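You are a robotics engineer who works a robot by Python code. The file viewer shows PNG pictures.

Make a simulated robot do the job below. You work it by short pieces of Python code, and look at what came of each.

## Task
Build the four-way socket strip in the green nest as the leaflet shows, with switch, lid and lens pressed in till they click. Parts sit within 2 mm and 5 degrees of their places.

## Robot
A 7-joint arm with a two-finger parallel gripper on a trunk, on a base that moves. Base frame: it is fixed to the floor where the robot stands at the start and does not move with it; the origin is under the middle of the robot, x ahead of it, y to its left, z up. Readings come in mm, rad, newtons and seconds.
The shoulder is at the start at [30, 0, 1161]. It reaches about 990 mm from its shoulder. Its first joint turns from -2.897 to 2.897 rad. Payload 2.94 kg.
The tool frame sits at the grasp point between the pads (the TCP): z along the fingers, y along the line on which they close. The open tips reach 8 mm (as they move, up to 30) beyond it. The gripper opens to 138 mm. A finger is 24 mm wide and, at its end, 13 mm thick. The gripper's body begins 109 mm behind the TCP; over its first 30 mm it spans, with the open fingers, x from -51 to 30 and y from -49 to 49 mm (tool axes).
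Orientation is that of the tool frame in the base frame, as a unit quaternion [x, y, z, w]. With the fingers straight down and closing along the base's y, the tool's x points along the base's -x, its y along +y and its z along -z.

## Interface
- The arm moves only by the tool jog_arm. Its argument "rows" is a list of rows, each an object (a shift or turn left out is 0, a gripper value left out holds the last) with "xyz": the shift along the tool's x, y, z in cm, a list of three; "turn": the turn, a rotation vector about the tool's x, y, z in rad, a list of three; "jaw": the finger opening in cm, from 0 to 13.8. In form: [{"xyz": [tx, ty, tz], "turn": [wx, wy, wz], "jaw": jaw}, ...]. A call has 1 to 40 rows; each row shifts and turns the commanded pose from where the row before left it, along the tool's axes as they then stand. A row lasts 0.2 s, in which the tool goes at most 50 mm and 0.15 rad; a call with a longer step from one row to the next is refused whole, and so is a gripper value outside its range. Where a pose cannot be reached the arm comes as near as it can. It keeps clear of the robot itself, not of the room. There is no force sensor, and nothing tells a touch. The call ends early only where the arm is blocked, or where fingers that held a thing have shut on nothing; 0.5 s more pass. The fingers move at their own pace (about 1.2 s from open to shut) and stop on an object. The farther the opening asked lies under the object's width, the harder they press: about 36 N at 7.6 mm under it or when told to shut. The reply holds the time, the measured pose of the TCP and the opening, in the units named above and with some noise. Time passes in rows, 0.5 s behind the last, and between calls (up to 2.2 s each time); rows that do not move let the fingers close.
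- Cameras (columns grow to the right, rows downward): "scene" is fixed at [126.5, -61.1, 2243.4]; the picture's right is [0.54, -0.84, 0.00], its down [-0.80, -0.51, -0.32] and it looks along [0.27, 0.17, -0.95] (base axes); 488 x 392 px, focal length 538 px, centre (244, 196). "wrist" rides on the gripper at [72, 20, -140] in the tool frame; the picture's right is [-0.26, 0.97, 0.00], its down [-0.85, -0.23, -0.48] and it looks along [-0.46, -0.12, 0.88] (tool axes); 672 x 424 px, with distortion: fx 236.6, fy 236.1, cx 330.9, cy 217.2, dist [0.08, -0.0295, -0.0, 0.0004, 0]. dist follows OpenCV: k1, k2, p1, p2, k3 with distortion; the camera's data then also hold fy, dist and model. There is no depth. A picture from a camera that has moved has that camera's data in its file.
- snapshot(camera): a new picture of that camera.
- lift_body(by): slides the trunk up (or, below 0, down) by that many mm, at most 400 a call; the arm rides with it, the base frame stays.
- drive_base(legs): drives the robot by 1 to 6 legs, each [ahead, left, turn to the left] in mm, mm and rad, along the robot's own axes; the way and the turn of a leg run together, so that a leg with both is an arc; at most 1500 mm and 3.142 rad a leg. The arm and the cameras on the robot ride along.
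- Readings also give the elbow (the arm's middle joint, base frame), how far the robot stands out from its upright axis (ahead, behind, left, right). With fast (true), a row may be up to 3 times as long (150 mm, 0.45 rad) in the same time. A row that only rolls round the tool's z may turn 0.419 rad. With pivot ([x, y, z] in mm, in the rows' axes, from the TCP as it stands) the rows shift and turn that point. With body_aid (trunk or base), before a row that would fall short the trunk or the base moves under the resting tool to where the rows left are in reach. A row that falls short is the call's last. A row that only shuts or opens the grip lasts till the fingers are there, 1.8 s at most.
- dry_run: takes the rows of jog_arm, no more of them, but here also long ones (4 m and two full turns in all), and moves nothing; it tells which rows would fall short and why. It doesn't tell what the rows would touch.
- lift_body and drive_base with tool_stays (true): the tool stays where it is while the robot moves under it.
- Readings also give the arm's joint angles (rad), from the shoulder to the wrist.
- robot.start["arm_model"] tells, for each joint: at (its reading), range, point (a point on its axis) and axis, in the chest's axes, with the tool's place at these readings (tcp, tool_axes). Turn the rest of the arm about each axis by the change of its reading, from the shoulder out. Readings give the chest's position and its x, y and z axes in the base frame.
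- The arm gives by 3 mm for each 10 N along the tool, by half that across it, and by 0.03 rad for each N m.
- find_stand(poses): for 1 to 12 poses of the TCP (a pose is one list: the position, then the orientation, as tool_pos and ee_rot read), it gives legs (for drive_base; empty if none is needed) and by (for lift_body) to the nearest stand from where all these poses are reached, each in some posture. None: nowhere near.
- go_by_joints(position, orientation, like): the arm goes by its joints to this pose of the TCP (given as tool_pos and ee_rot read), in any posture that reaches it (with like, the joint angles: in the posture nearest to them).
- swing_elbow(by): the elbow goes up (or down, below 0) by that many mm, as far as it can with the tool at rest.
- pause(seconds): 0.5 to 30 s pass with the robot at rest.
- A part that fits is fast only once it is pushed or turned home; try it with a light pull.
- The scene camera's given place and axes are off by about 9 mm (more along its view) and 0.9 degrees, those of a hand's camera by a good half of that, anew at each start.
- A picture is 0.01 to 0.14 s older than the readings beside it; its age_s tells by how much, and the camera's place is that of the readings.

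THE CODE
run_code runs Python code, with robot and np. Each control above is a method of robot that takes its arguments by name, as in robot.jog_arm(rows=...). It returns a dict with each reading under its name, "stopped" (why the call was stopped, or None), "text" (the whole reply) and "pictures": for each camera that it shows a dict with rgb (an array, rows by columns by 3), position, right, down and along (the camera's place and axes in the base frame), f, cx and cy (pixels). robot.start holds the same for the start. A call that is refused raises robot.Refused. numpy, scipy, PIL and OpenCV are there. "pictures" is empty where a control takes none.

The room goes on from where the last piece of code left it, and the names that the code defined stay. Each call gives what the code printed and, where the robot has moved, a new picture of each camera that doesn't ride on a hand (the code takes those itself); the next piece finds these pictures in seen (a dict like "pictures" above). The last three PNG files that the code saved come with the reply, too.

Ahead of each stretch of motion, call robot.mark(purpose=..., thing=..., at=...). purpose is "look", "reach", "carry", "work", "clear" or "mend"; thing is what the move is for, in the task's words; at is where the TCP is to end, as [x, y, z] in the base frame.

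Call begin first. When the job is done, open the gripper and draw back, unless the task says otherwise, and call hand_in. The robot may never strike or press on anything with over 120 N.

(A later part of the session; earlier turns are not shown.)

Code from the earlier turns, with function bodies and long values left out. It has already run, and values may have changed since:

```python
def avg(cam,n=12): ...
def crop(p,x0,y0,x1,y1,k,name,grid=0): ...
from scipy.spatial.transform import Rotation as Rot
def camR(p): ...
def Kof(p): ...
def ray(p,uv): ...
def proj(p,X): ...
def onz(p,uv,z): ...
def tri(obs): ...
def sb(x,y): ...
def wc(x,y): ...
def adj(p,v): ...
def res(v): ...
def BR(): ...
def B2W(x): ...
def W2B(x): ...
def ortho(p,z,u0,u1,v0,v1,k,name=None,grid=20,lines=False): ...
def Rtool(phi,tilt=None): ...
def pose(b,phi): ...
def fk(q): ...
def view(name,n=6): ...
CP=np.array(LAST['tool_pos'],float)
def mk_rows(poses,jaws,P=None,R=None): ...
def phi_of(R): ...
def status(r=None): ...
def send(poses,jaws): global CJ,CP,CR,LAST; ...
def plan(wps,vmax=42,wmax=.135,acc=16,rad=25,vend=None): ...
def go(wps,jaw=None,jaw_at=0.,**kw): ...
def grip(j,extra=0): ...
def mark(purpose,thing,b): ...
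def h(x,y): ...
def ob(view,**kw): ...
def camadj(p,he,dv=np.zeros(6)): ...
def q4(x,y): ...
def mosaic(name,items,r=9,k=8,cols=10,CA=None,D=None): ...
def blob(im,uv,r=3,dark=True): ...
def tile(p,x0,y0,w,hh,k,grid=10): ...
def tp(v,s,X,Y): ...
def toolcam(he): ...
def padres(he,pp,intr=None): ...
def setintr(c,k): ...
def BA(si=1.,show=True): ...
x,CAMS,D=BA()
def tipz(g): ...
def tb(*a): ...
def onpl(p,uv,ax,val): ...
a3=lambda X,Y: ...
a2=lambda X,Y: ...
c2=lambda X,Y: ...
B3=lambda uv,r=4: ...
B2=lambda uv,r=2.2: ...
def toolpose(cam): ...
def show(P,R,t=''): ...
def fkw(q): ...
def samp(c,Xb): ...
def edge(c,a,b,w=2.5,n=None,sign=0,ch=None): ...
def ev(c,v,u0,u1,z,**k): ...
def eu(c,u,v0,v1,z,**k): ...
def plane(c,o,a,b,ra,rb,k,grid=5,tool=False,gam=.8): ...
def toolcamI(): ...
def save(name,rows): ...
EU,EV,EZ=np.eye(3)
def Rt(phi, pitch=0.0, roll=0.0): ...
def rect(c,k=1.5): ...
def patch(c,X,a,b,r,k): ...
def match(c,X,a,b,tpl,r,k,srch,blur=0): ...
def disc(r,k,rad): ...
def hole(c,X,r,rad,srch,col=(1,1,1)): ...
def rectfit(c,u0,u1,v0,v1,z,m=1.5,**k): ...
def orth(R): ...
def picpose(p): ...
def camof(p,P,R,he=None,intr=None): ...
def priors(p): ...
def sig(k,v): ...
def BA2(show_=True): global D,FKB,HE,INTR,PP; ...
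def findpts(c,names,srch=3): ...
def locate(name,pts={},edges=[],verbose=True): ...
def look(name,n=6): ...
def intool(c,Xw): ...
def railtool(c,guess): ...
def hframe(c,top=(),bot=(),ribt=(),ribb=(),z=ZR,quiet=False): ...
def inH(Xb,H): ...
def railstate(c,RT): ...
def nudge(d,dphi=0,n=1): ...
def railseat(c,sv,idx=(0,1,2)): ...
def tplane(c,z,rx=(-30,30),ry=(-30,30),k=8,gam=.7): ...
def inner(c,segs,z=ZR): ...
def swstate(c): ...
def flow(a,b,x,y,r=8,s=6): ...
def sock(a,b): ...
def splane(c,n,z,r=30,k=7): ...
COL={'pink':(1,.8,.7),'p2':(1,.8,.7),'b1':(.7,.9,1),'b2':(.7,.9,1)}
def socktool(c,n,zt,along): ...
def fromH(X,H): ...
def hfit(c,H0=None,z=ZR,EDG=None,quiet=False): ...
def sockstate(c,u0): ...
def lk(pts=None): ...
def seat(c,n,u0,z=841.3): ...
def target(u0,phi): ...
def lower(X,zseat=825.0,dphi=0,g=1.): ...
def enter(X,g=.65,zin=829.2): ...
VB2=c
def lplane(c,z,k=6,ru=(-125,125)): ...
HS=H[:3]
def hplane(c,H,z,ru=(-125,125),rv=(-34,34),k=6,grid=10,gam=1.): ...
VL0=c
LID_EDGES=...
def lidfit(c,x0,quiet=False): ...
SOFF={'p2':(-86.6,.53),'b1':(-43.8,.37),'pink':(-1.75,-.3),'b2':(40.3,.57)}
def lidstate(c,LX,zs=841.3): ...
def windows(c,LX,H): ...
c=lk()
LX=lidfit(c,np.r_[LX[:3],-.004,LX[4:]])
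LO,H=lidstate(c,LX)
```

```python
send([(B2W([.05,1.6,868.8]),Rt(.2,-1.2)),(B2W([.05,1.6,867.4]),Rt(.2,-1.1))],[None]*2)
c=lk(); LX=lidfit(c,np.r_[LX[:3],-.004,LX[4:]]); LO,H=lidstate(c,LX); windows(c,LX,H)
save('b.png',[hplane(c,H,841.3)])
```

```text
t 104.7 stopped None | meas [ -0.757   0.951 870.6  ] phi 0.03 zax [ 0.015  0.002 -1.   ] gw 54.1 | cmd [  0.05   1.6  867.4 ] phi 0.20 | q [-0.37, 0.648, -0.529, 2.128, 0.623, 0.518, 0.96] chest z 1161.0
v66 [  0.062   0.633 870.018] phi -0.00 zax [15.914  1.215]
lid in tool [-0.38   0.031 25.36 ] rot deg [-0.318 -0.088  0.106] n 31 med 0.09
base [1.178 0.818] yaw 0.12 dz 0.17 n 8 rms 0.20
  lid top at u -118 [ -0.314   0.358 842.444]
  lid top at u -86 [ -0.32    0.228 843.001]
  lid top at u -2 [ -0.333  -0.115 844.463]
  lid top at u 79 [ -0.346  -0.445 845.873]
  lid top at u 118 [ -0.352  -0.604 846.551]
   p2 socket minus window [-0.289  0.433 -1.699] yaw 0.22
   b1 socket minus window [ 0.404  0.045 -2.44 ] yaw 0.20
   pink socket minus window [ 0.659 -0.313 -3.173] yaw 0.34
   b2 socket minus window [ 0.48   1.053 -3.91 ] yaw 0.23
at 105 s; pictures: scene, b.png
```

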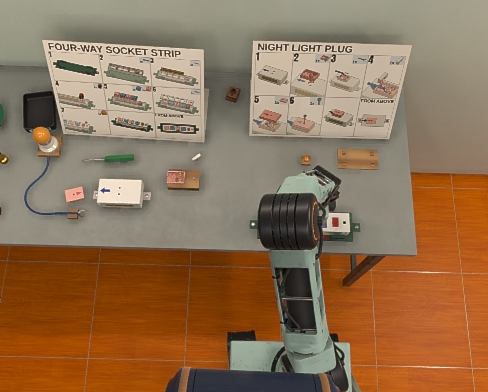

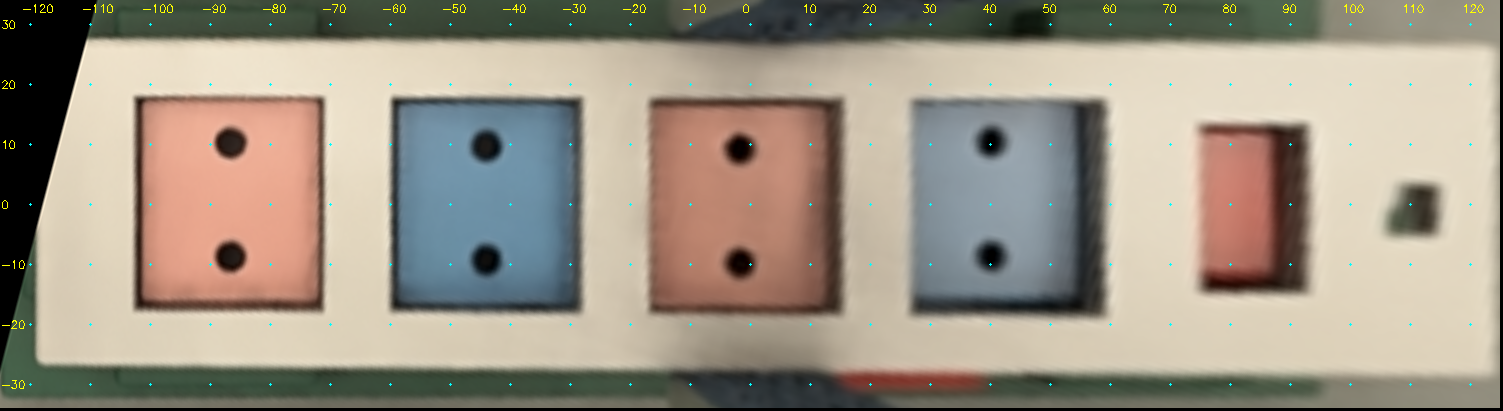

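```python
send([(B2W([.6,1.7,869.2]),Rt(.25,-1.2)),(B2W([1.15,1.8,869.0]),Rt(.3,-1.2)),(B2W([1.15,1.8,867.8]),Rt(.3,-1.15))],[None]*3)
c=lk(); LX=lidfit(c,np.r_[LX[:3],-.004,LX[4:]]); LO,H=lidstate(c,LX); windows(c,LX,H)
save('b.png',[hplane(c,H,841.3)])
```

```text
t 105.9 stopped None | meas [  0.191   0.393 866.6  ] phi 0.44 zax [ 0.022  0.001 -1.   ] gw 54.1 | cmd [  1.15   1.8  867.8 ] phi 0.30 | q [-0.372, 0.656, -0.527, 2.124, 0.621, 0.511, 0.956] chest z 1160.8
v67 [  0.572   0.921 867.275] phi 0.51 zax [22.662  0.764]
lid in tool [-0.254 -0.002 24.94 ] rot deg [-0.379  0.342  0.104] n 31 med 0.09
base [1.595 0.482] yaw 0.35 dz -0.03 n 8 rms 0.14
  lid top at u -118 [ -0.184   0.352 840.832]
  lid top at u -86 [ -0.189   0.381 841.251]
  lid top at u -2 [ -0.2     0.459 842.351]
  lid top at u 79 [ -0.212   0.534 843.411]
  lid top at u 118 [ -0.217   0.57  843.921]
   p2 socket minus window [-0.355  0.162  0.052] yaw -0.13
   b1 socket minus window [ 0.238 -0.135 -0.503] yaw -0.13
   pink socket minus window [ 0.486 -0.647 -1.053] yaw -0.21
   b2 socket minus window [ 0.515  0.005 -1.608] yaw -0.16
at 106 s; pictures: scene, b.png
```

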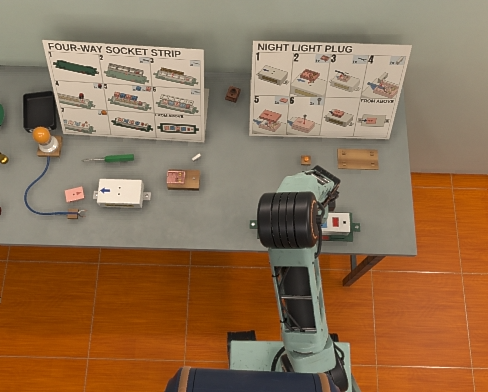

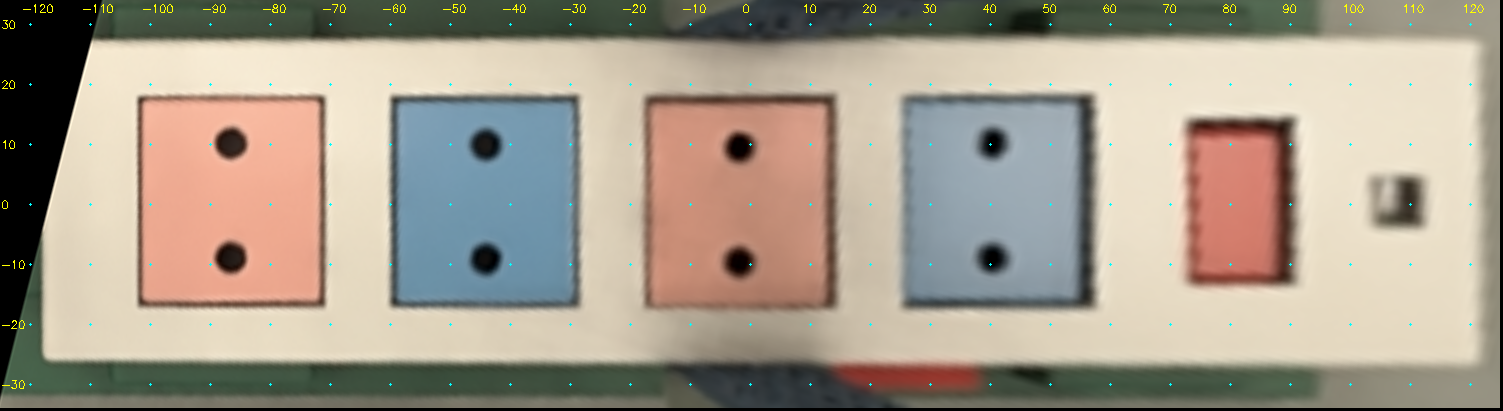

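```python
send([(B2W([1.1,1.7,867.0]),Rt(.25,-.85)),(B2W([1.0,1.6,865.2]),Rt(.22,-.55)),(B2W([.9,1.5,863]),Rt(.2,-.4)),(B2W([.9,1.5,861.3]),Rt(.2,-.35))],[None]*4)
c=lk(); LX=lidfit(c,np.r_[LX[:3],-.004,LX[4:]]); LO,H=lidstate(c,LX); windows(c,LX,H)
save('b.png',[hplane(c,H,841.3),hplane(c,H,837.1)])
```

```text
t 106.9 stopped None | meas [ -0.513   0.575 864.4  ] phi 0.54 zax [ 0.006  0.001 -1.   ] gw 54.1 | cmd [  0.9   1.5 861.3] phi 0.20 | q [-0.342, 0.658, -0.504, 2.122, 0.639, 0.51, 0.932] chest z 1161.1
v68 [ -0.255   0.929 864.75 ] phi 0.44 zax [5.602 2.307]
lid in tool [-0.308 -0.02  24.666] rot deg [-0.349  0.493  0.11 ] n 30 med 0.07
base [0.567 0.53 ] yaw 0.36 dz -0.71 n 8 rms 0.21
  lid top at u -118 [ -0.372   0.493 841.777]
  lid top at u -86 [ -0.372   0.479 841.512]
  lid top at u -2 [ -0.373   0.441 840.817]
  lid top at u 79 [ -0.373   0.405 840.146]
  lid top at u 118 [ -0.373   0.387 839.823]
   p2 socket minus window [-0.15   0.056 -0.217] yaw -0.04
   b1 socket minus window [ 0.39  -0.198  0.139] yaw -0.03
   pink socket minus window [ 0.641 -0.497  0.491] yaw 0.15
   b2 socket minus window [0.75  0.009 0.835] yaw 0.12
at 107 s; pictures: scene, b.png
```

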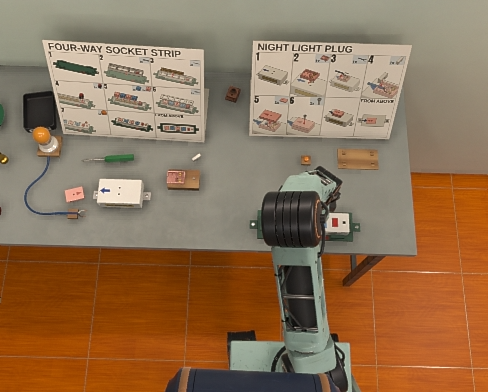

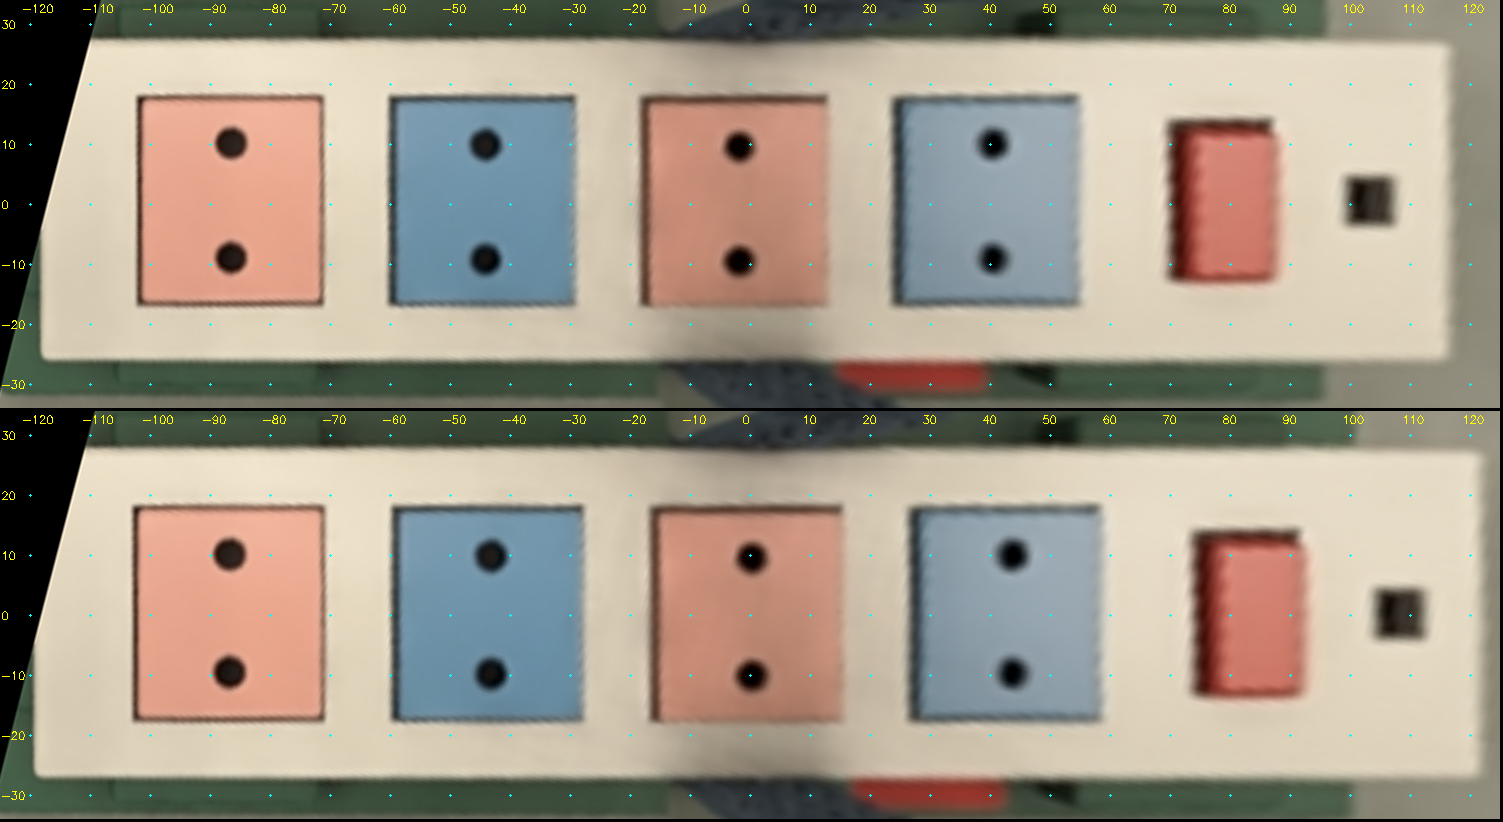

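```python
def lidplane(c,LX,dz=0,ru=(-122,122),rv=(-32,32),k=6,grid=10):
    RL=Rot.from_rotvec(LX[3:]).as_matrix()@np.diag([-1.,1,-1]); return plane(c,LX[:3]+RL[:,2]*dz,RL[:,0],RL[:,1],ru,rv,k,grid,tool=True,gam=1)
def spac(c):
    o=[]
    for n,(u,v) in SOFF.items():
        X=[onpl(c,hole(c,fromH([u,v+9.5*s,841.3],HS),4,2.4,3,COL[n])[0],2,841.3)[0] for s in (1,-1)]
        o.append(np.r_[((X[0]+X[1])/2)[:2],np.linalg.norm(X[0]-X[1])])
    o=np.array(o); return o
for v in ['v57','v58','v62','v63','v64','v65','v66','v67','v68']:
    k=CAMS[v]; o=spac(k); print(v,'u',o[:,0]-[-86,-44,-2,40],'v',o[:,1],'sp',o[:,2],'nest',ev(k,42,-125,-90,807.6),ev(k,42,90,125,807.6),ev(k,-42,-125,-90,807.6),eu(k,35,-39,-36,807.6),eu(k,65,-39,-36,807.6))
save('a.png',[lidplane(c,LX,0,(-122,0),k=12,grid=5)]); save('b.png',[lidplane(c,LX,0,(0,122),k=12,grid=5)])
save('c.png',[[tile(VB2,0,315,110,109,7),tile(VL0,505,310,160,90,5)]])
```

```text
v57 u [-0.315  0.782  0.984  1.215] v [0.982 0.967 0.395 1.456] sp [19.194 19.213 19.156 19.253] nest 41.92 42.58 -41.81 36.64 65.25
v58 u [0.022 1.073 1.311 1.458] v [ 0.112 -0.294 -0.857  0.354] sp [19.138 19.196 19.109 19.219] nest 41.0 41.21 -42.64 34.32 65.39
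v62 u [0.636 1.574 1.755 1.873] v [1.66  1.24  0.701 1.95 ] sp [19.121 19.155 19.109 19.22 ] nest 42.48 42.82 -41.01 36.7 66.09
v63 u [0.345 1.213 1.313 1.44 ] v [1.252 0.834 0.329 1.559] sp [19.084 19.115 19.04  19.222] nest 41.99 42.49 -41.32 36.16 65.56
v64 u [-0.105  1.014  1.131  1.089] v [1.556 1.114 0.613 1.879] sp [19.109 19.12  19.075 19.124] nest 42.32 42.8 -41.11 36.41 65.3
v65 u [0.246 1.12  1.44  1.47 ] v [1.458 0.997 0.529 1.821] sp [19.06  19.106 19.105 19.14 ] nest 42.19 42.77 -41.14 36.39 65.89
v66 u [0.592 1.337 1.644 1.521] v [1.293 0.828 0.394 1.685] sp [19.008 19.083 19.058 19.167] nest 41.92 42.49 -41.37 36.31 65.98
v67 u [1.064 1.602 1.881 2.017] v [0.518 0.514 0.294 1.237] sp [19.084 19.056 19.143 19.197] nest 41.78 42.36 -41.82 36.85 66.19
v68 u [0.111 0.376 0.479 0.556] v [0.607 0.584 0.513 1.245] sp [19.036 19.05  19.017 19.1  ] nest 41.69 42.09 -41.63 35.47 65.54
at 107 s; pictures: a.png, b.png, c.png
```

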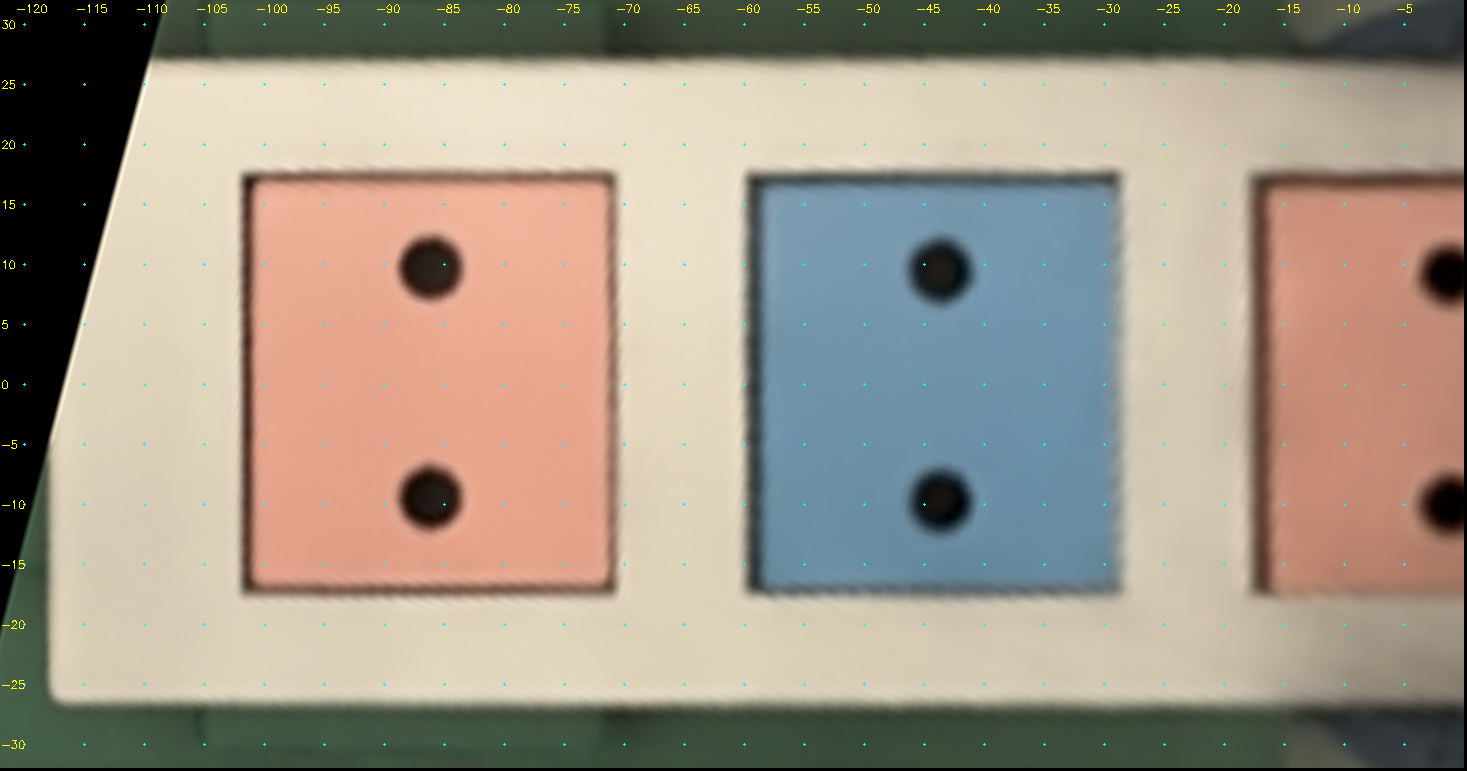

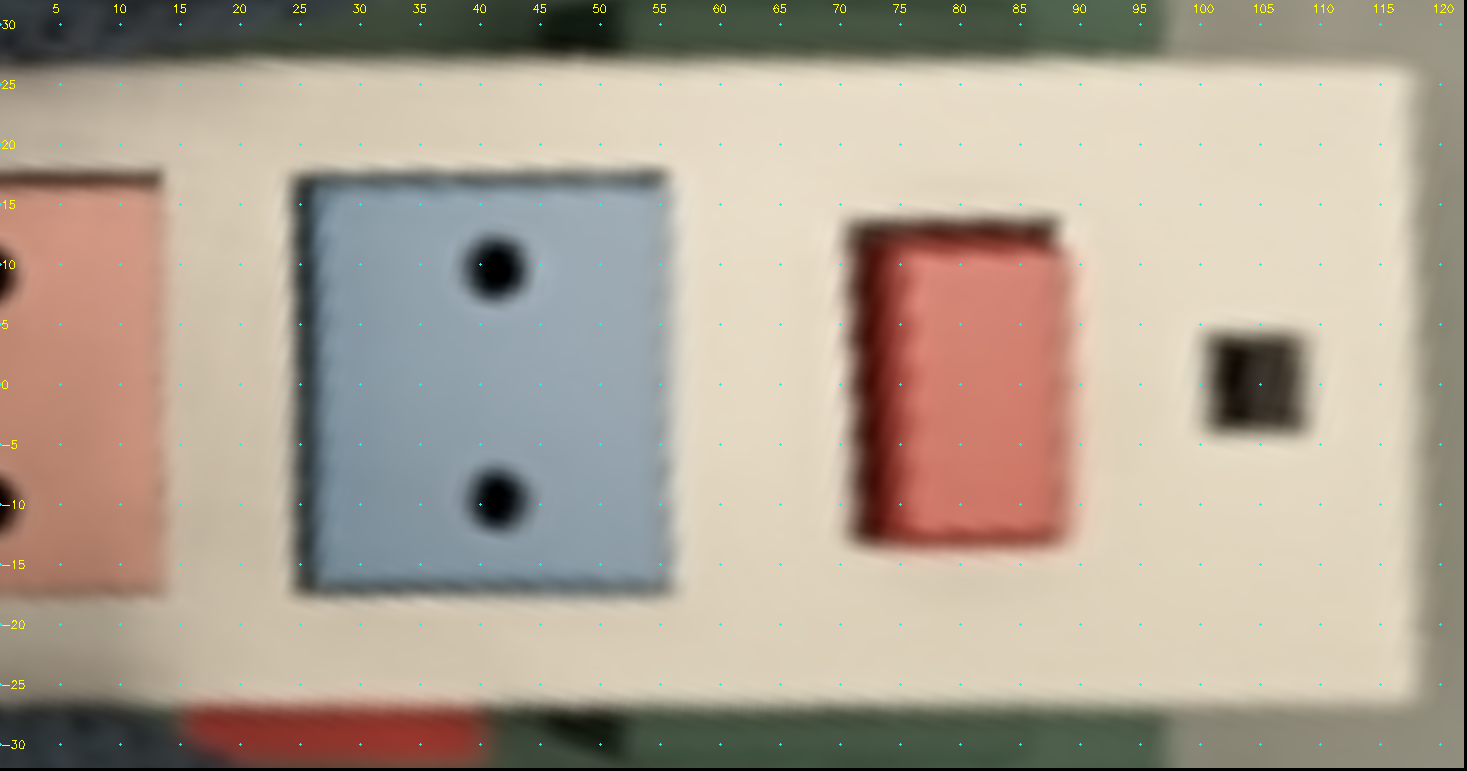

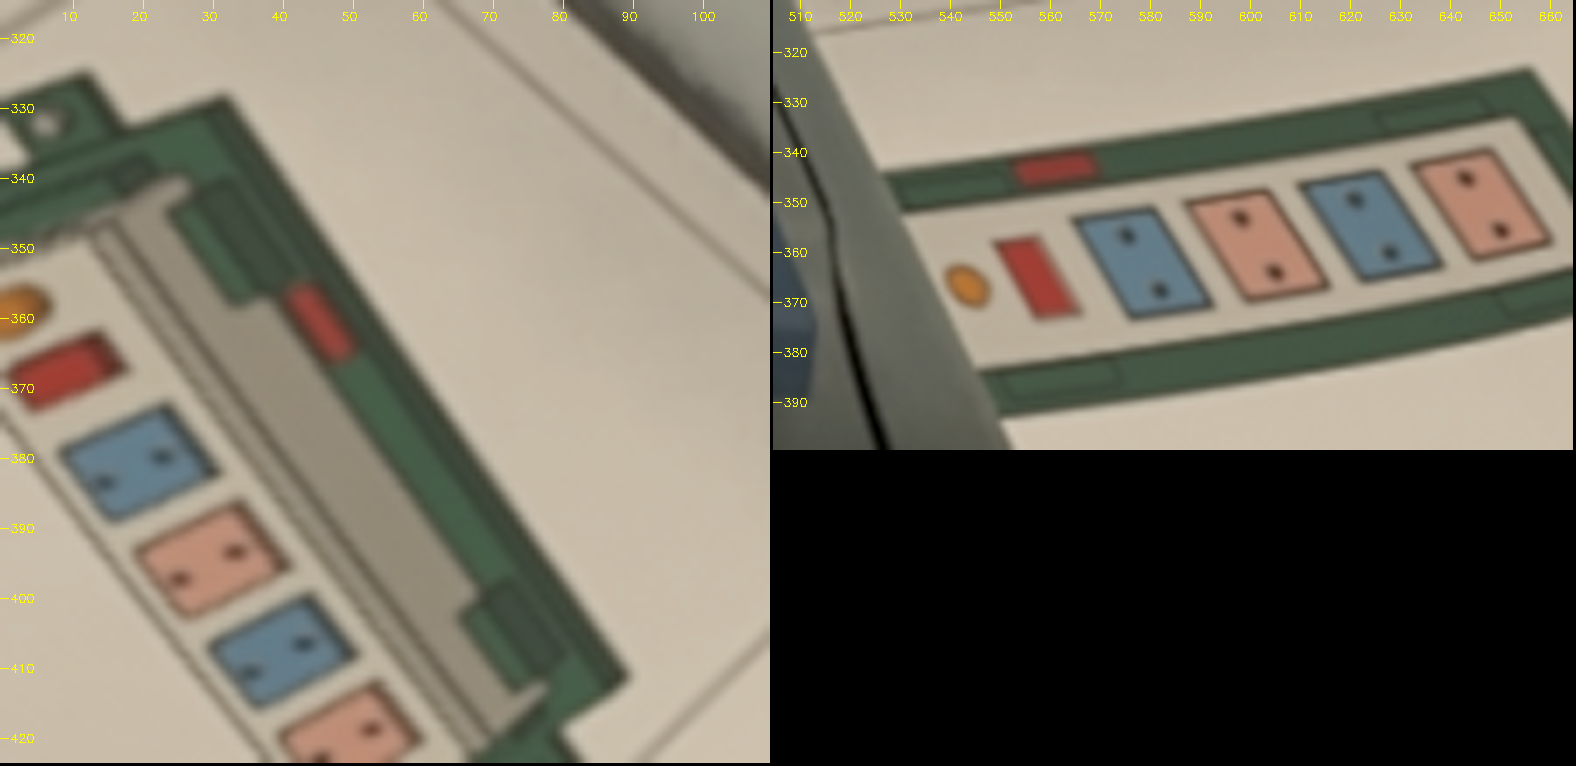

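```python
mark('work','lid',[0,.7,862])
r=go([([.9,1.2,856.8],Rt(.2,-.4))],vmax=2.5,acc=2.5)
c=lk(); LX=lidfit(c,np.r_[LX[:3],-.004,LX[4:]]); LO,H=lidstate(c,LX); windows(c,LX,H)
save('b.png',[lidplane(c,LX),[tile(c,260,150,160,180,4)]])
```

```text
t 107.7 stopped None | meas [ -0.427   0.525 863.8  ] phi 0.54 zax [ 0.005  0.003 -1.   ] gw 54.1 | cmd [  0.9   1.2 856.8] phi 0.20 | q [-0.34, 0.66, -0.501, 2.122, 0.641, 0.506, 0.929] chest z 1161.1
v69 [ -0.191   0.757 863.711] phi 0.51 zax [5.093 3.262]
lid in tool [-0.291  0.081 24.276] rot deg [-0.32   0.725  0.122] n 30 med 0.12
base [0.502 0.75 ] yaw 0.47 dz -0.68 n 8 rms 0.20
  lid top at u -118 [ -0.275   0.337 841.554]
  lid top at u -86 [ -0.276   0.292 841.164]
  lid top at u -2 [ -0.279   0.174 840.139]
  lid top at u 79 [ -0.281   0.061 839.151]
  lid top at u 118 [ -0.282   0.007 838.675]
   p2 socket minus window [-0.253  0.252  0.129] yaw 0.02
   b1 socket minus window [0.296 0.02  0.652] yaw 0.04
   pink socket minus window [ 0.557 -0.234  1.169] yaw 0.24
   b2 socket minus window [0.628 0.344 1.677] yaw -0.32
at 108 s; pictures: scene, b.png
```

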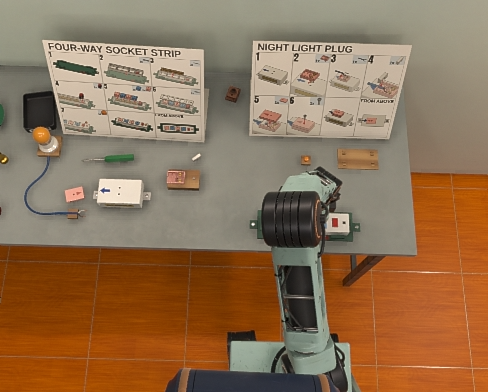

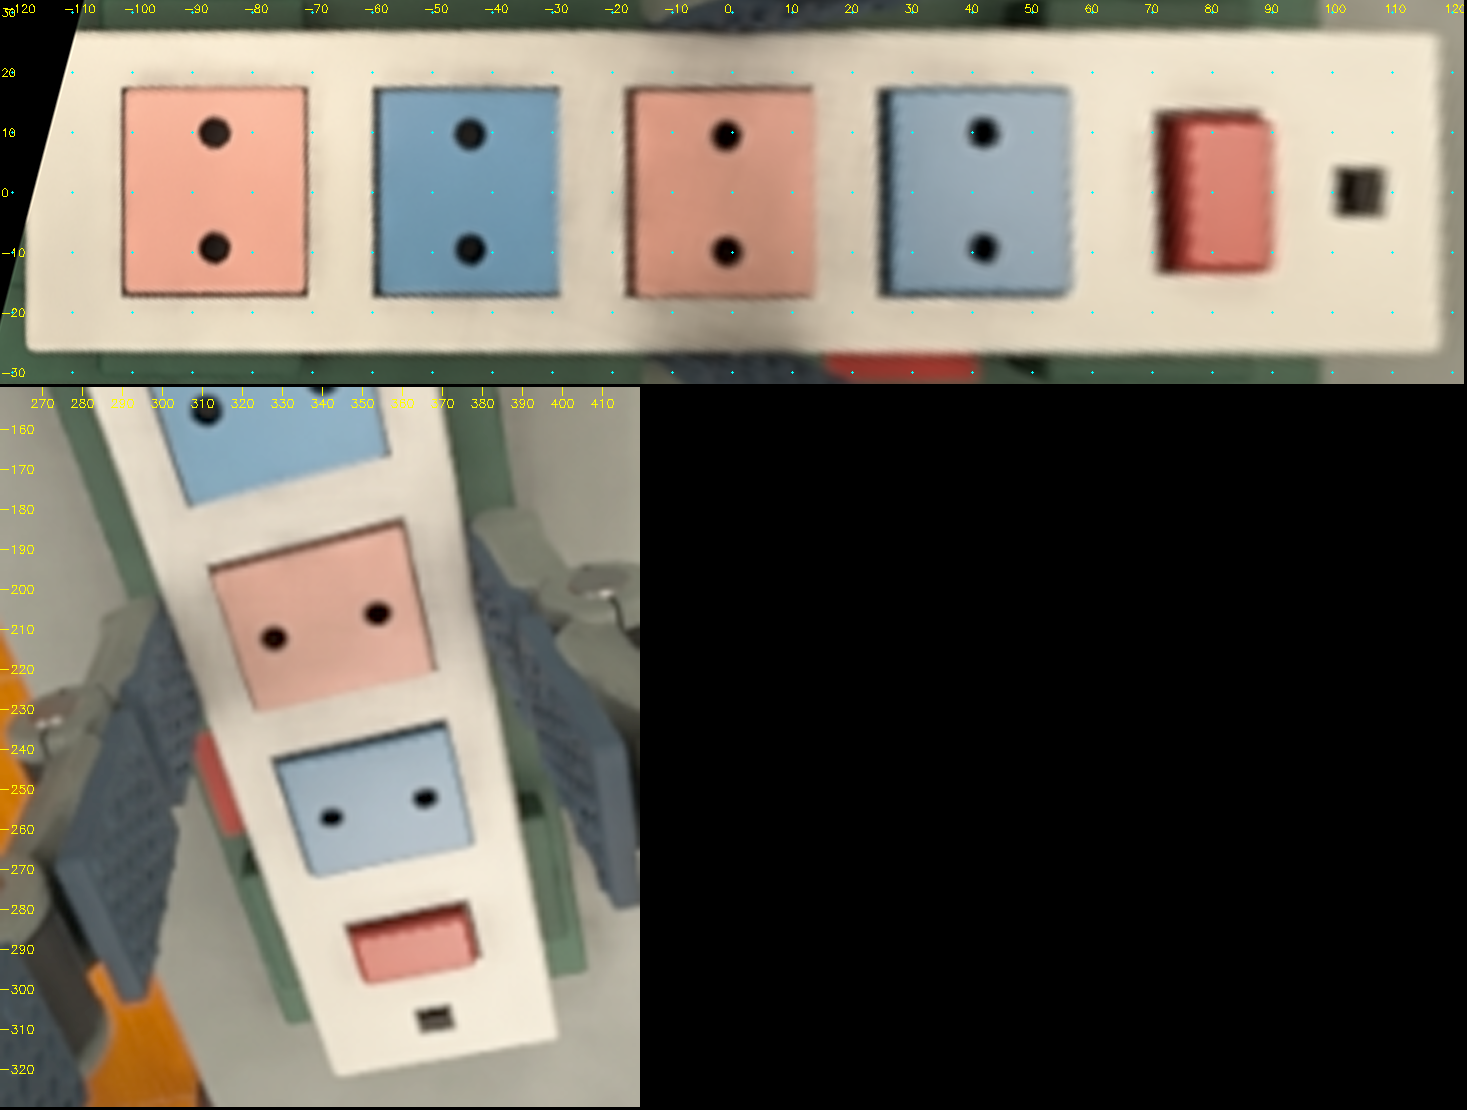

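```python
a=CAMS['v63']
for v in ['v57','v66','v67','v68','v69']:
    k=CAMS[v]; print(v,'corner',flow(a,k,236,17,6,3),'lens hole',flow(a,k,368,308,6,3),'far corners',flow(a,k,345,320,4,3),flow(a,k,397,311,4,3),'win',flow(a,k,266,49,4,3))
LID_ALL=list(LID_EDGES); LID_EDGES[:]=[e for e in LID_ALL if abs(e[1]) in (27,118) or (e[0]==0 and e[4]==-1)]
for v in ['v63','v66','v67','v68','v69']: lidfit(CAMS[v],np.r_[-.35,0,25.35,-.004,-.002,.002])
LX0=np.r_[-.35,0.03,25.35,-.005,np.radians(-.12),np.radians(.105)]
for v in ['v63','v67','v68','v69']:
    k=CAMS[v]; P,R=toolpose(k); RL=Rot.from_rotvec(LX0[3:]).as_matrix()@np.diag([-1.,1,-1]); print(v,[W2B(P+R@(LX0[:3]+RL@[u,0,0])) for u in (-118,0,118)])
```

```text
v57 corner (0.0, 0.0, 1.0) lens hole (0.0, -0.375, 0.94) far corners (0.0, -0.125, 1.0) (0.0, 0.0, 1.0) win (0.25, 0.25, 0.98)
v66 corner (0.0, 0.0, 1.0) lens hole (0.125, -0.375, 0.95) far corners (-0.125, -0.125, 1.0) (0.0, -0.125, 1.0) win (-0.25, 0.0, 0.99)
v67 corner (-0.5, -0.25, 1.0) lens hole (-0.125, -0.5, 0.96) far corners (0.0, -0.75, 1.0) (-0.25, -0.625, 1.0) win (-1.5, -0.875, 0.91)
v68 corner (-0.625, -0.25, 1.0) lens hole (0.0, -1.25, 0.84) far corners (0.0, -0.75, 1.0) (-0.25, -0.5, 1.0) win (-1.5, -0.75, 0.89)
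v69 corner (-0.75, -0.375, 1.0) lens hole (0.0, -1.375, 0.84) far corners (0.0, -0.75, 1.0) (-0.25, -0.625, 1.0) win (-1.625, -0.875, 0.89)
lid in tool [-0.472  0.044 25.125] rot deg [-0.318  0.037  0.137] n 16 med 0.09
lid in tool [-0.445  0.038 25.204] rot deg [-0.305  0.026  0.127] n 16 med 0.05
lid in tool [-0.425  0.037 25.245] rot deg [-0.297  0.269  0.118] n 16 med 0.05
lid in tool [-0.563  0.032 25.244] rot deg [-0.298  0.325  0.128] n 16 med 0.08
lid in tool [-0.689  0.021 25.302] rot deg [-0.284  0.393  0.131] n 16 med 0.06
v63 [array([-116.446,    0.985,  844.657]), array([  1.553,   0.605, 844.621]), array([119.553,   0.225, 844.585])]
v67 [array([-116.465,    0.144,  839.018]), array([  1.496,   0.974, 841.94 ]), array([119.457,   1.803, 844.861])]
v68 [array([-117.758,    0.324,  838.494]), array([  0.237,   1.02 , 839.403]), array([118.231,   1.717, 840.312])]
v69 [array([-117.707,    0.046,  837.513]), array([  0.287,   0.873, 838.363]), array([118.281,   1.699, 839.213])]
at 108 s; pictures: none, as the robot has not moved
```

```python
a=c
r=go([([.6,1.1,867.2],Rt(.2,-.3))],vmax=4,acc=3)
c=lk()
print('lid corner',flow(a,c,236,17,6,4),flow(a,c,397,311,4,4),'holes',flow(a,c,290,80,7,4),flow(a,c,328,212,6,4),flow(a,c,366,252,5,4),'rocker',flow(a,c,363,290,12,4),'nest',flow(a,c,312,248,6,4),flow(a,c,404,295,4,4))
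save('b.png',[[tile(a,260,150,160,180,4),tile(c,260,150,160,180,4)]])
```

```text
t 108.9 stopped None | meas [ -0.224   0.869 866.9  ] phi 0.54 zax [ 0.01  -0.001 -1.   ] gw 54.1 | cmd [  0.6   1.1 867.2] phi 0.20 | q [-0.358, 0.653, -0.515, 2.126, 0.628, 0.513, 0.946] chest z 1159.9
v70 [ -0.422   0.22  866.85 ] phi 0.49 zax [11.126 -0.37 ]
lid corner (0.0, 0.0, 1.0) (0.0, 0.0, 1.0) holes (0.125, 0.0, 1.0) (0.0, 0.0, 1.0) (0.0, 0.0, 1.0) rocker (0.0, 0.0, 1.0) nest (0.125, -0.25, 0.98) (-0.5, -2.25, 1.0)
at 109 s; pictures: scene, b.png
```

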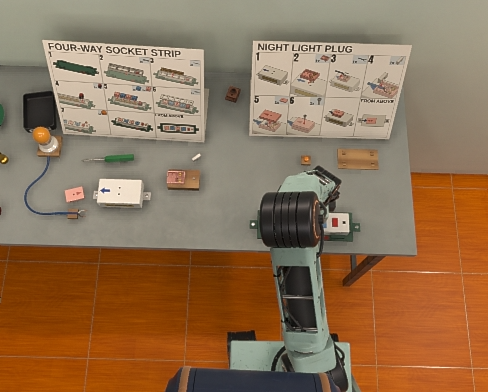

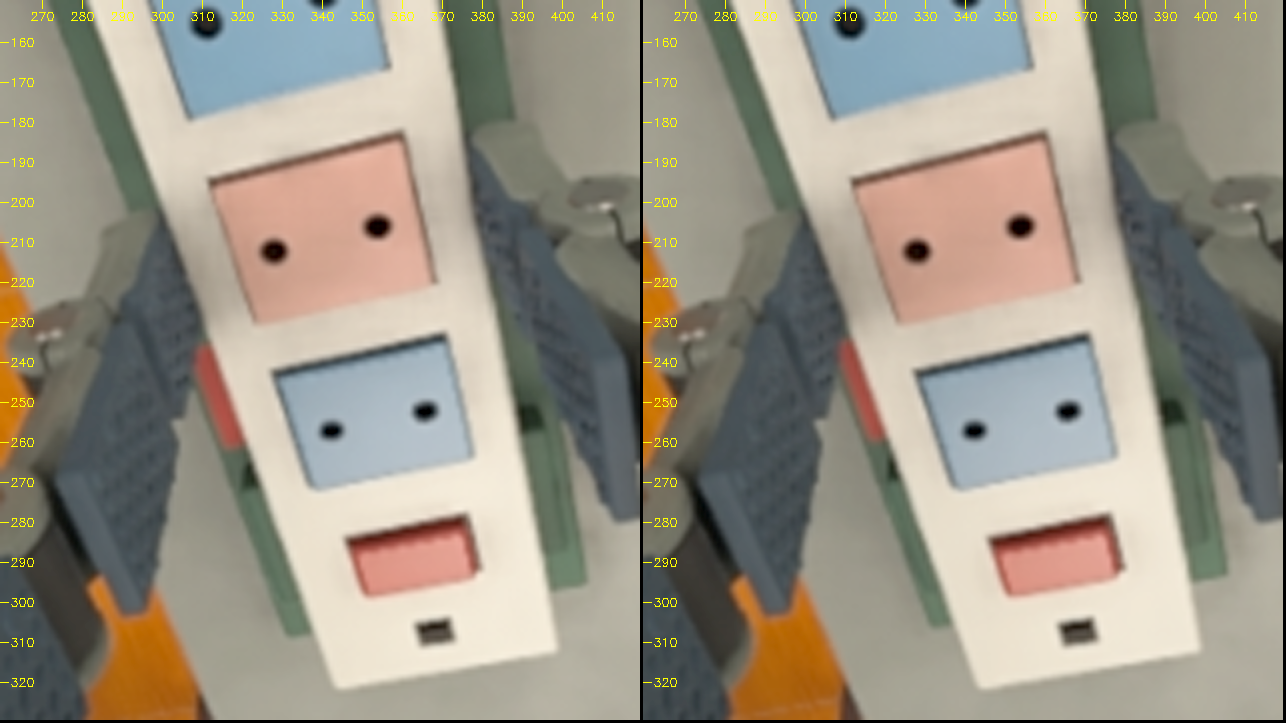

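```python
mark('clear','lid',[0,.3,863.5]); R1=Rt(0.02,-.15)
send([(B2W([.6,1.0,865.5]),R1),(B2W([.6,.9,863.2]),R1),(B2W([.6,.9,862.7]),R1),(B2W([.6,.9,862.7]),R1)],[None,None,None,66])
c=lk(); VD=c
print('lid',ev(c,27,-100,-70,838.2),ev(c,27,70,110,838.2),ev(c,-27,-100,-70,838.2),ev(c,-27,70,110,838.2),eu(c,-118,-24,-12,838.2),eu(c,118,-20,20,838.2),'nest',ev(c,42,-125,-90,807.6),ev(c,42,90,125,807.6),ev(c,-42,-125,-90,807.6),ev(c,-42,90,125,807.6))
LN=np.array([4.5,201.5,0])
def side(k,ctr=None,k_=10):
    ctr=LN if ctr is None else ctr
    d=ctr-W2B(k['position']); d[2]=0; d/=np.linalg.norm(d); return plane(k,ctr,np.cross(d,EZ),EZ,(-24,24),(785,840),k_,gam=.9)
vs=['v0','v6','v13','v26','v55','v38']
for v in vs: d=W2B(CAMS[v]['position'])-LN-[0,0,815]; print(v,'elev',np.degrees(np.arctan2(d[2],np.hypot(d[0],d[1]))),np.linalg.norm(d))
save('a.png',[[side(CAMS[v]) for v in vs[i:i+3]] for i in (0,3)])
save('b.png',[[plane(CAMS[v],[0,0,z],EU,EV,(-20,30),(175,225),7) for v in ('v13','v38','v9','v26')] for z in (800,808,812)])
```

```text
t 110.0 stopped None | meas [ -1.649   1.012 861.5  ] phi 0.19 zax [ 0.004  0.    -1.   ] gw 65.8 | cmd [  0.6   0.9 862.7] phi 0.02 | q [-0.346, 0.66, -0.504, 2.124, 0.639, 0.508, 0.939] chest z 1159.9
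v71 [ -1.184   0.656 863.233] phi 0.17 zax [5.529 0.469]
lid 27.33 27.57 -26.73 -26.32 -118.66 118.23 nest 42.02 42.44 -41.47 -40.87
v0 elev 34.898778159973496 646.3717935573884
v6 elev 37.473724836640976 281.9844603726622
v13 elev 41.21809977611958 273.8520824444487
v26 elev 29.38818336755805 364.3762835605997
v55 elev 26.937776559515807 323.03061996342785
v38 elev 40.86373362282117 235.02445001714497
at 110 s; pictures: scene, a.png, b.png
```

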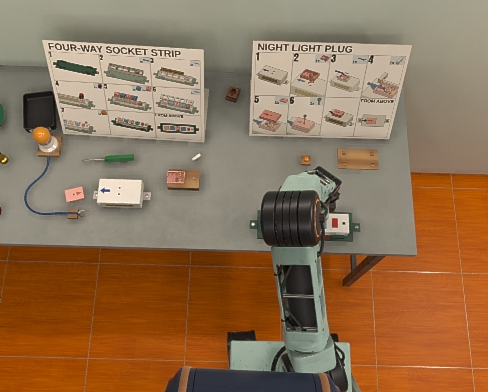

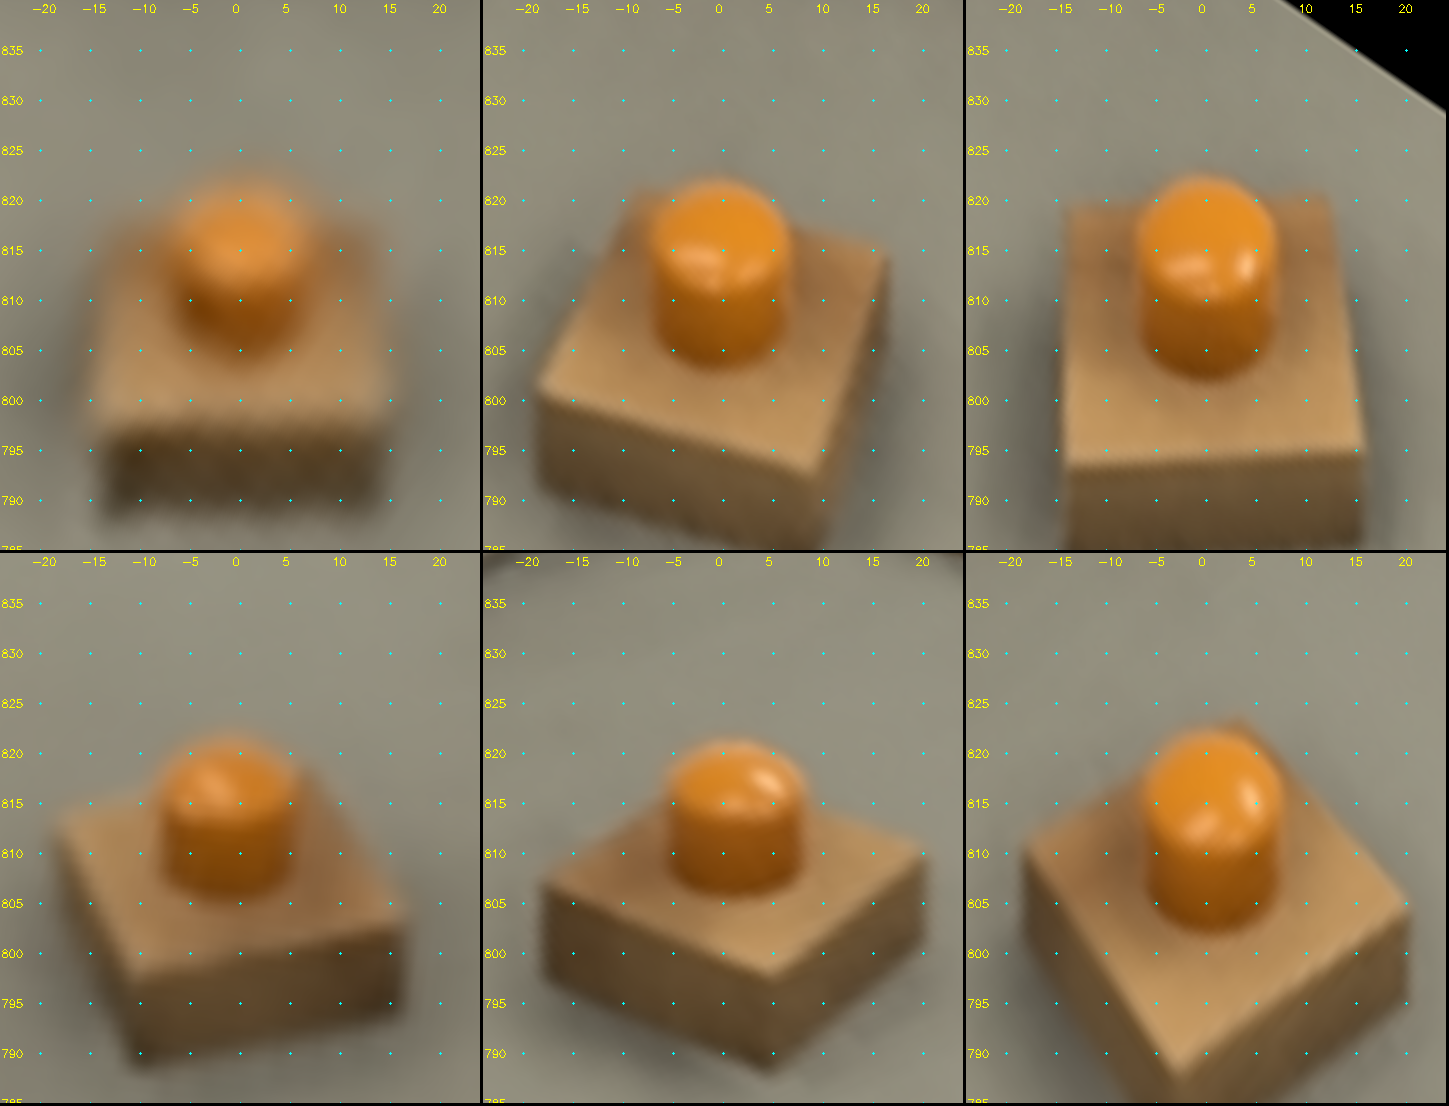

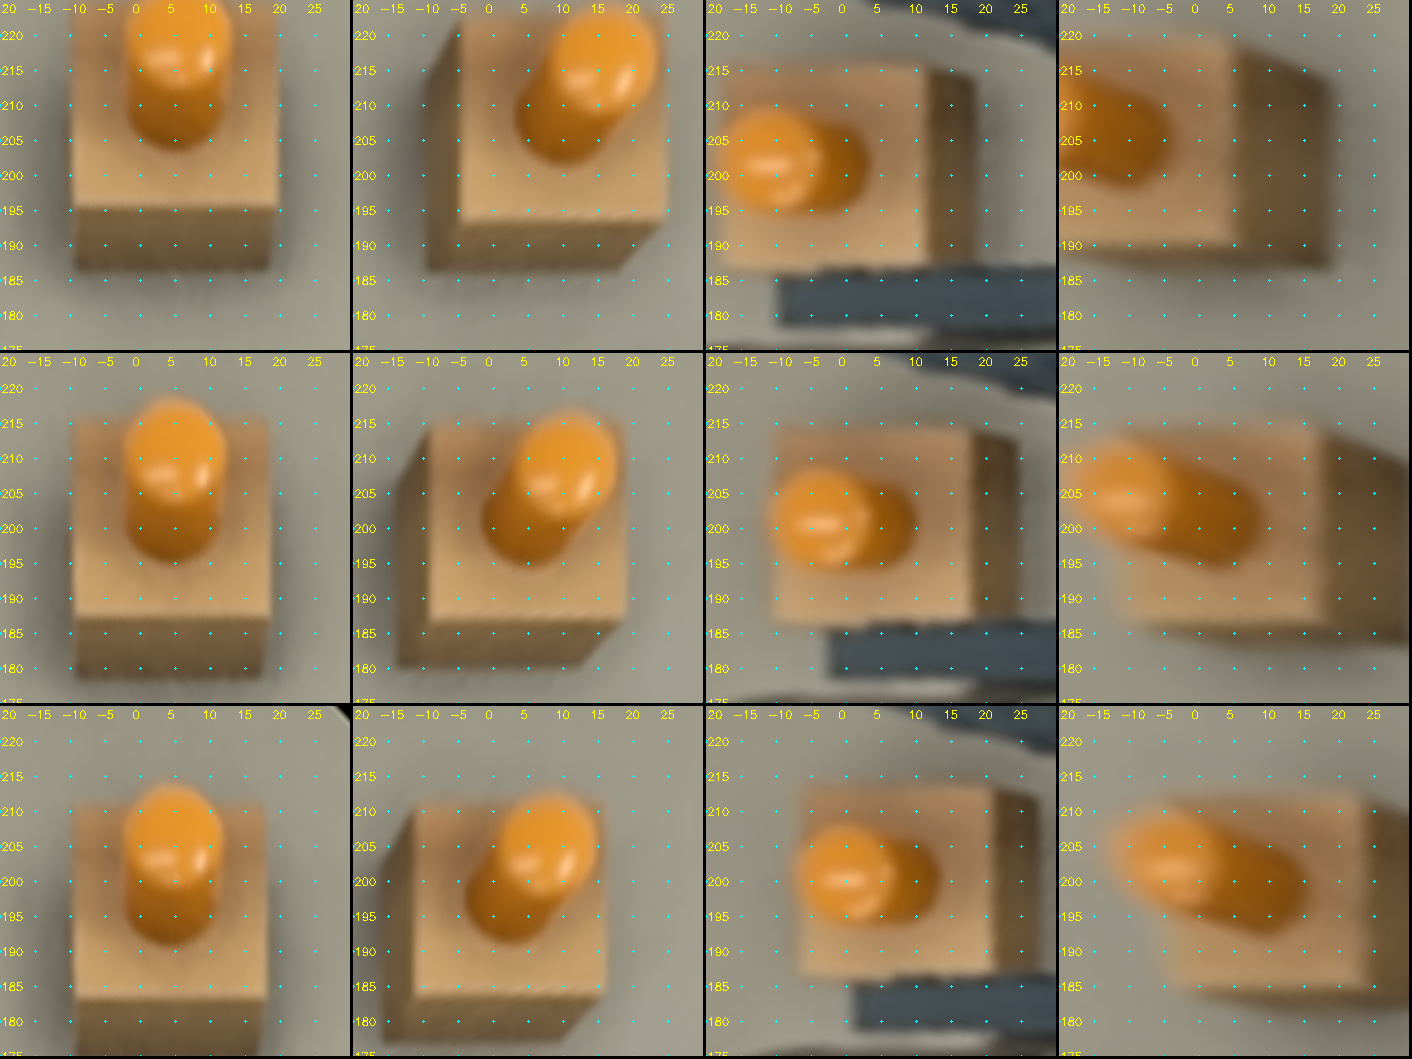

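```python
mark('reach','lens',[4.5,200.6,839]); b=W2B(CP); R1=Rt(0)
r=go([([b[0],b[1],893],Rt(0)),([5.3,201,893],R1),([5.3,201,851],R1),([5.3,201,840],R1,6)],jaw=32,jaw_at=1.1,vmax=38,acc=12)
c=lk(); print(intool(c,B2W([4.5,200.6,808.7])))
zb=toolpose(c)[0][2]-808.7
save('a.png',[[tplane(c,z,gam=.9) for z in (zb,zb-7.5)],[tile(c,280,150,120,100,6)]])
```

```text
t 112.9 stopped None | meas [  4.151 199.732 840.6  ] phi 0.19 zax [-0.004 -0.    -1.   ] gw 32.0 | cmd [  5.3 201.  840. ] phi -0.00 | q [-0.222, 1.079, -0.51, 1.302, 0.579, 0.909, 1.162] chest z 1159.9
v72 [  4.179 200.594 839.898] phi 0.16 zax [-2.564 -0.957]
[-0.401  0.034 31.197]
at 113 s; pictures: scene, a.png
```

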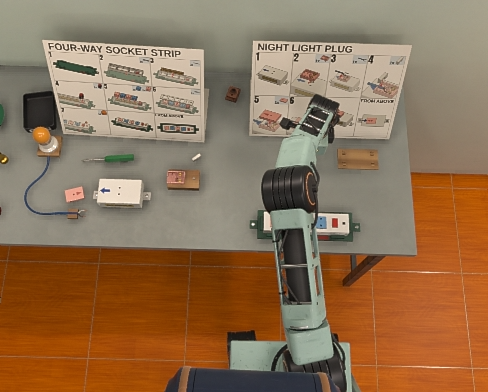

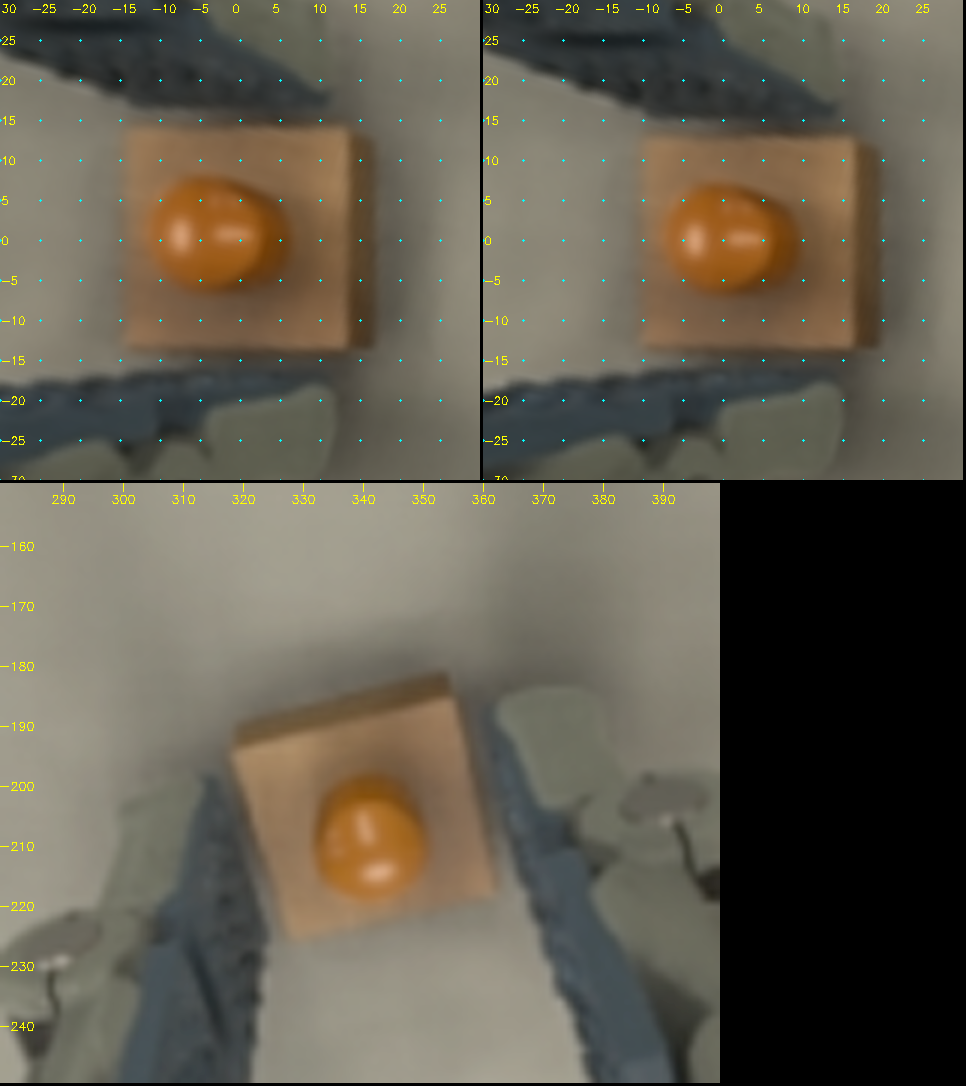

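```python
grip(5); c=lk(); VG=c
mark('carry','lens',[104,.5,869.5])
r=go([([5.3,201,850],R1,7),([5.3,201,880],R1)],vmax=18,acc=7)
c=lk(); print(flow(VG,c,341,209,9,4))
save('a.png',[[tplane(VG,zb,gam=.9),tplane(VG,zb-7.5,gam=.9),plane(c,[0,0,808.7],EU,EV,(-25,35),(170,230),8)],[tile(VG,280,150,120,100,6),tile(c,280,150,120,100,6)]])
```

```text
t 113.6 stopped None | meas [  4.237 199.681 840.7  ] phi 0.19 zax [-0.004 -0.    -1.   ] gw 13.7 | cmd [  5.3 201.  840. ] phi -0.00 | q [-0.222, 1.079, -0.51, 1.302, 0.579, 0.909, 1.162] chest z 1159.9
v73 [  4.337 200.389 840.003] phi 0.15 zax [-2.922 -0.743]
t 115.1 stopped None | meas [  4.192 200.984 879.5  ] phi 0.09 zax [-0.004 -0.    -1.   ] gw 13.7 | cmd [  5.3 201.  880. ] phi -0.00 | q [-0.251, 1.019, -0.557, 1.309, 0.581, 0.974, 1.162] chest z 1160.3
v74 [  3.439 200.769 879.672] phi 0.15 zax [-4.101  0.31 ]
(0.25, 0.375, 0.83)
at 115 s; pictures: scene, a.png
```

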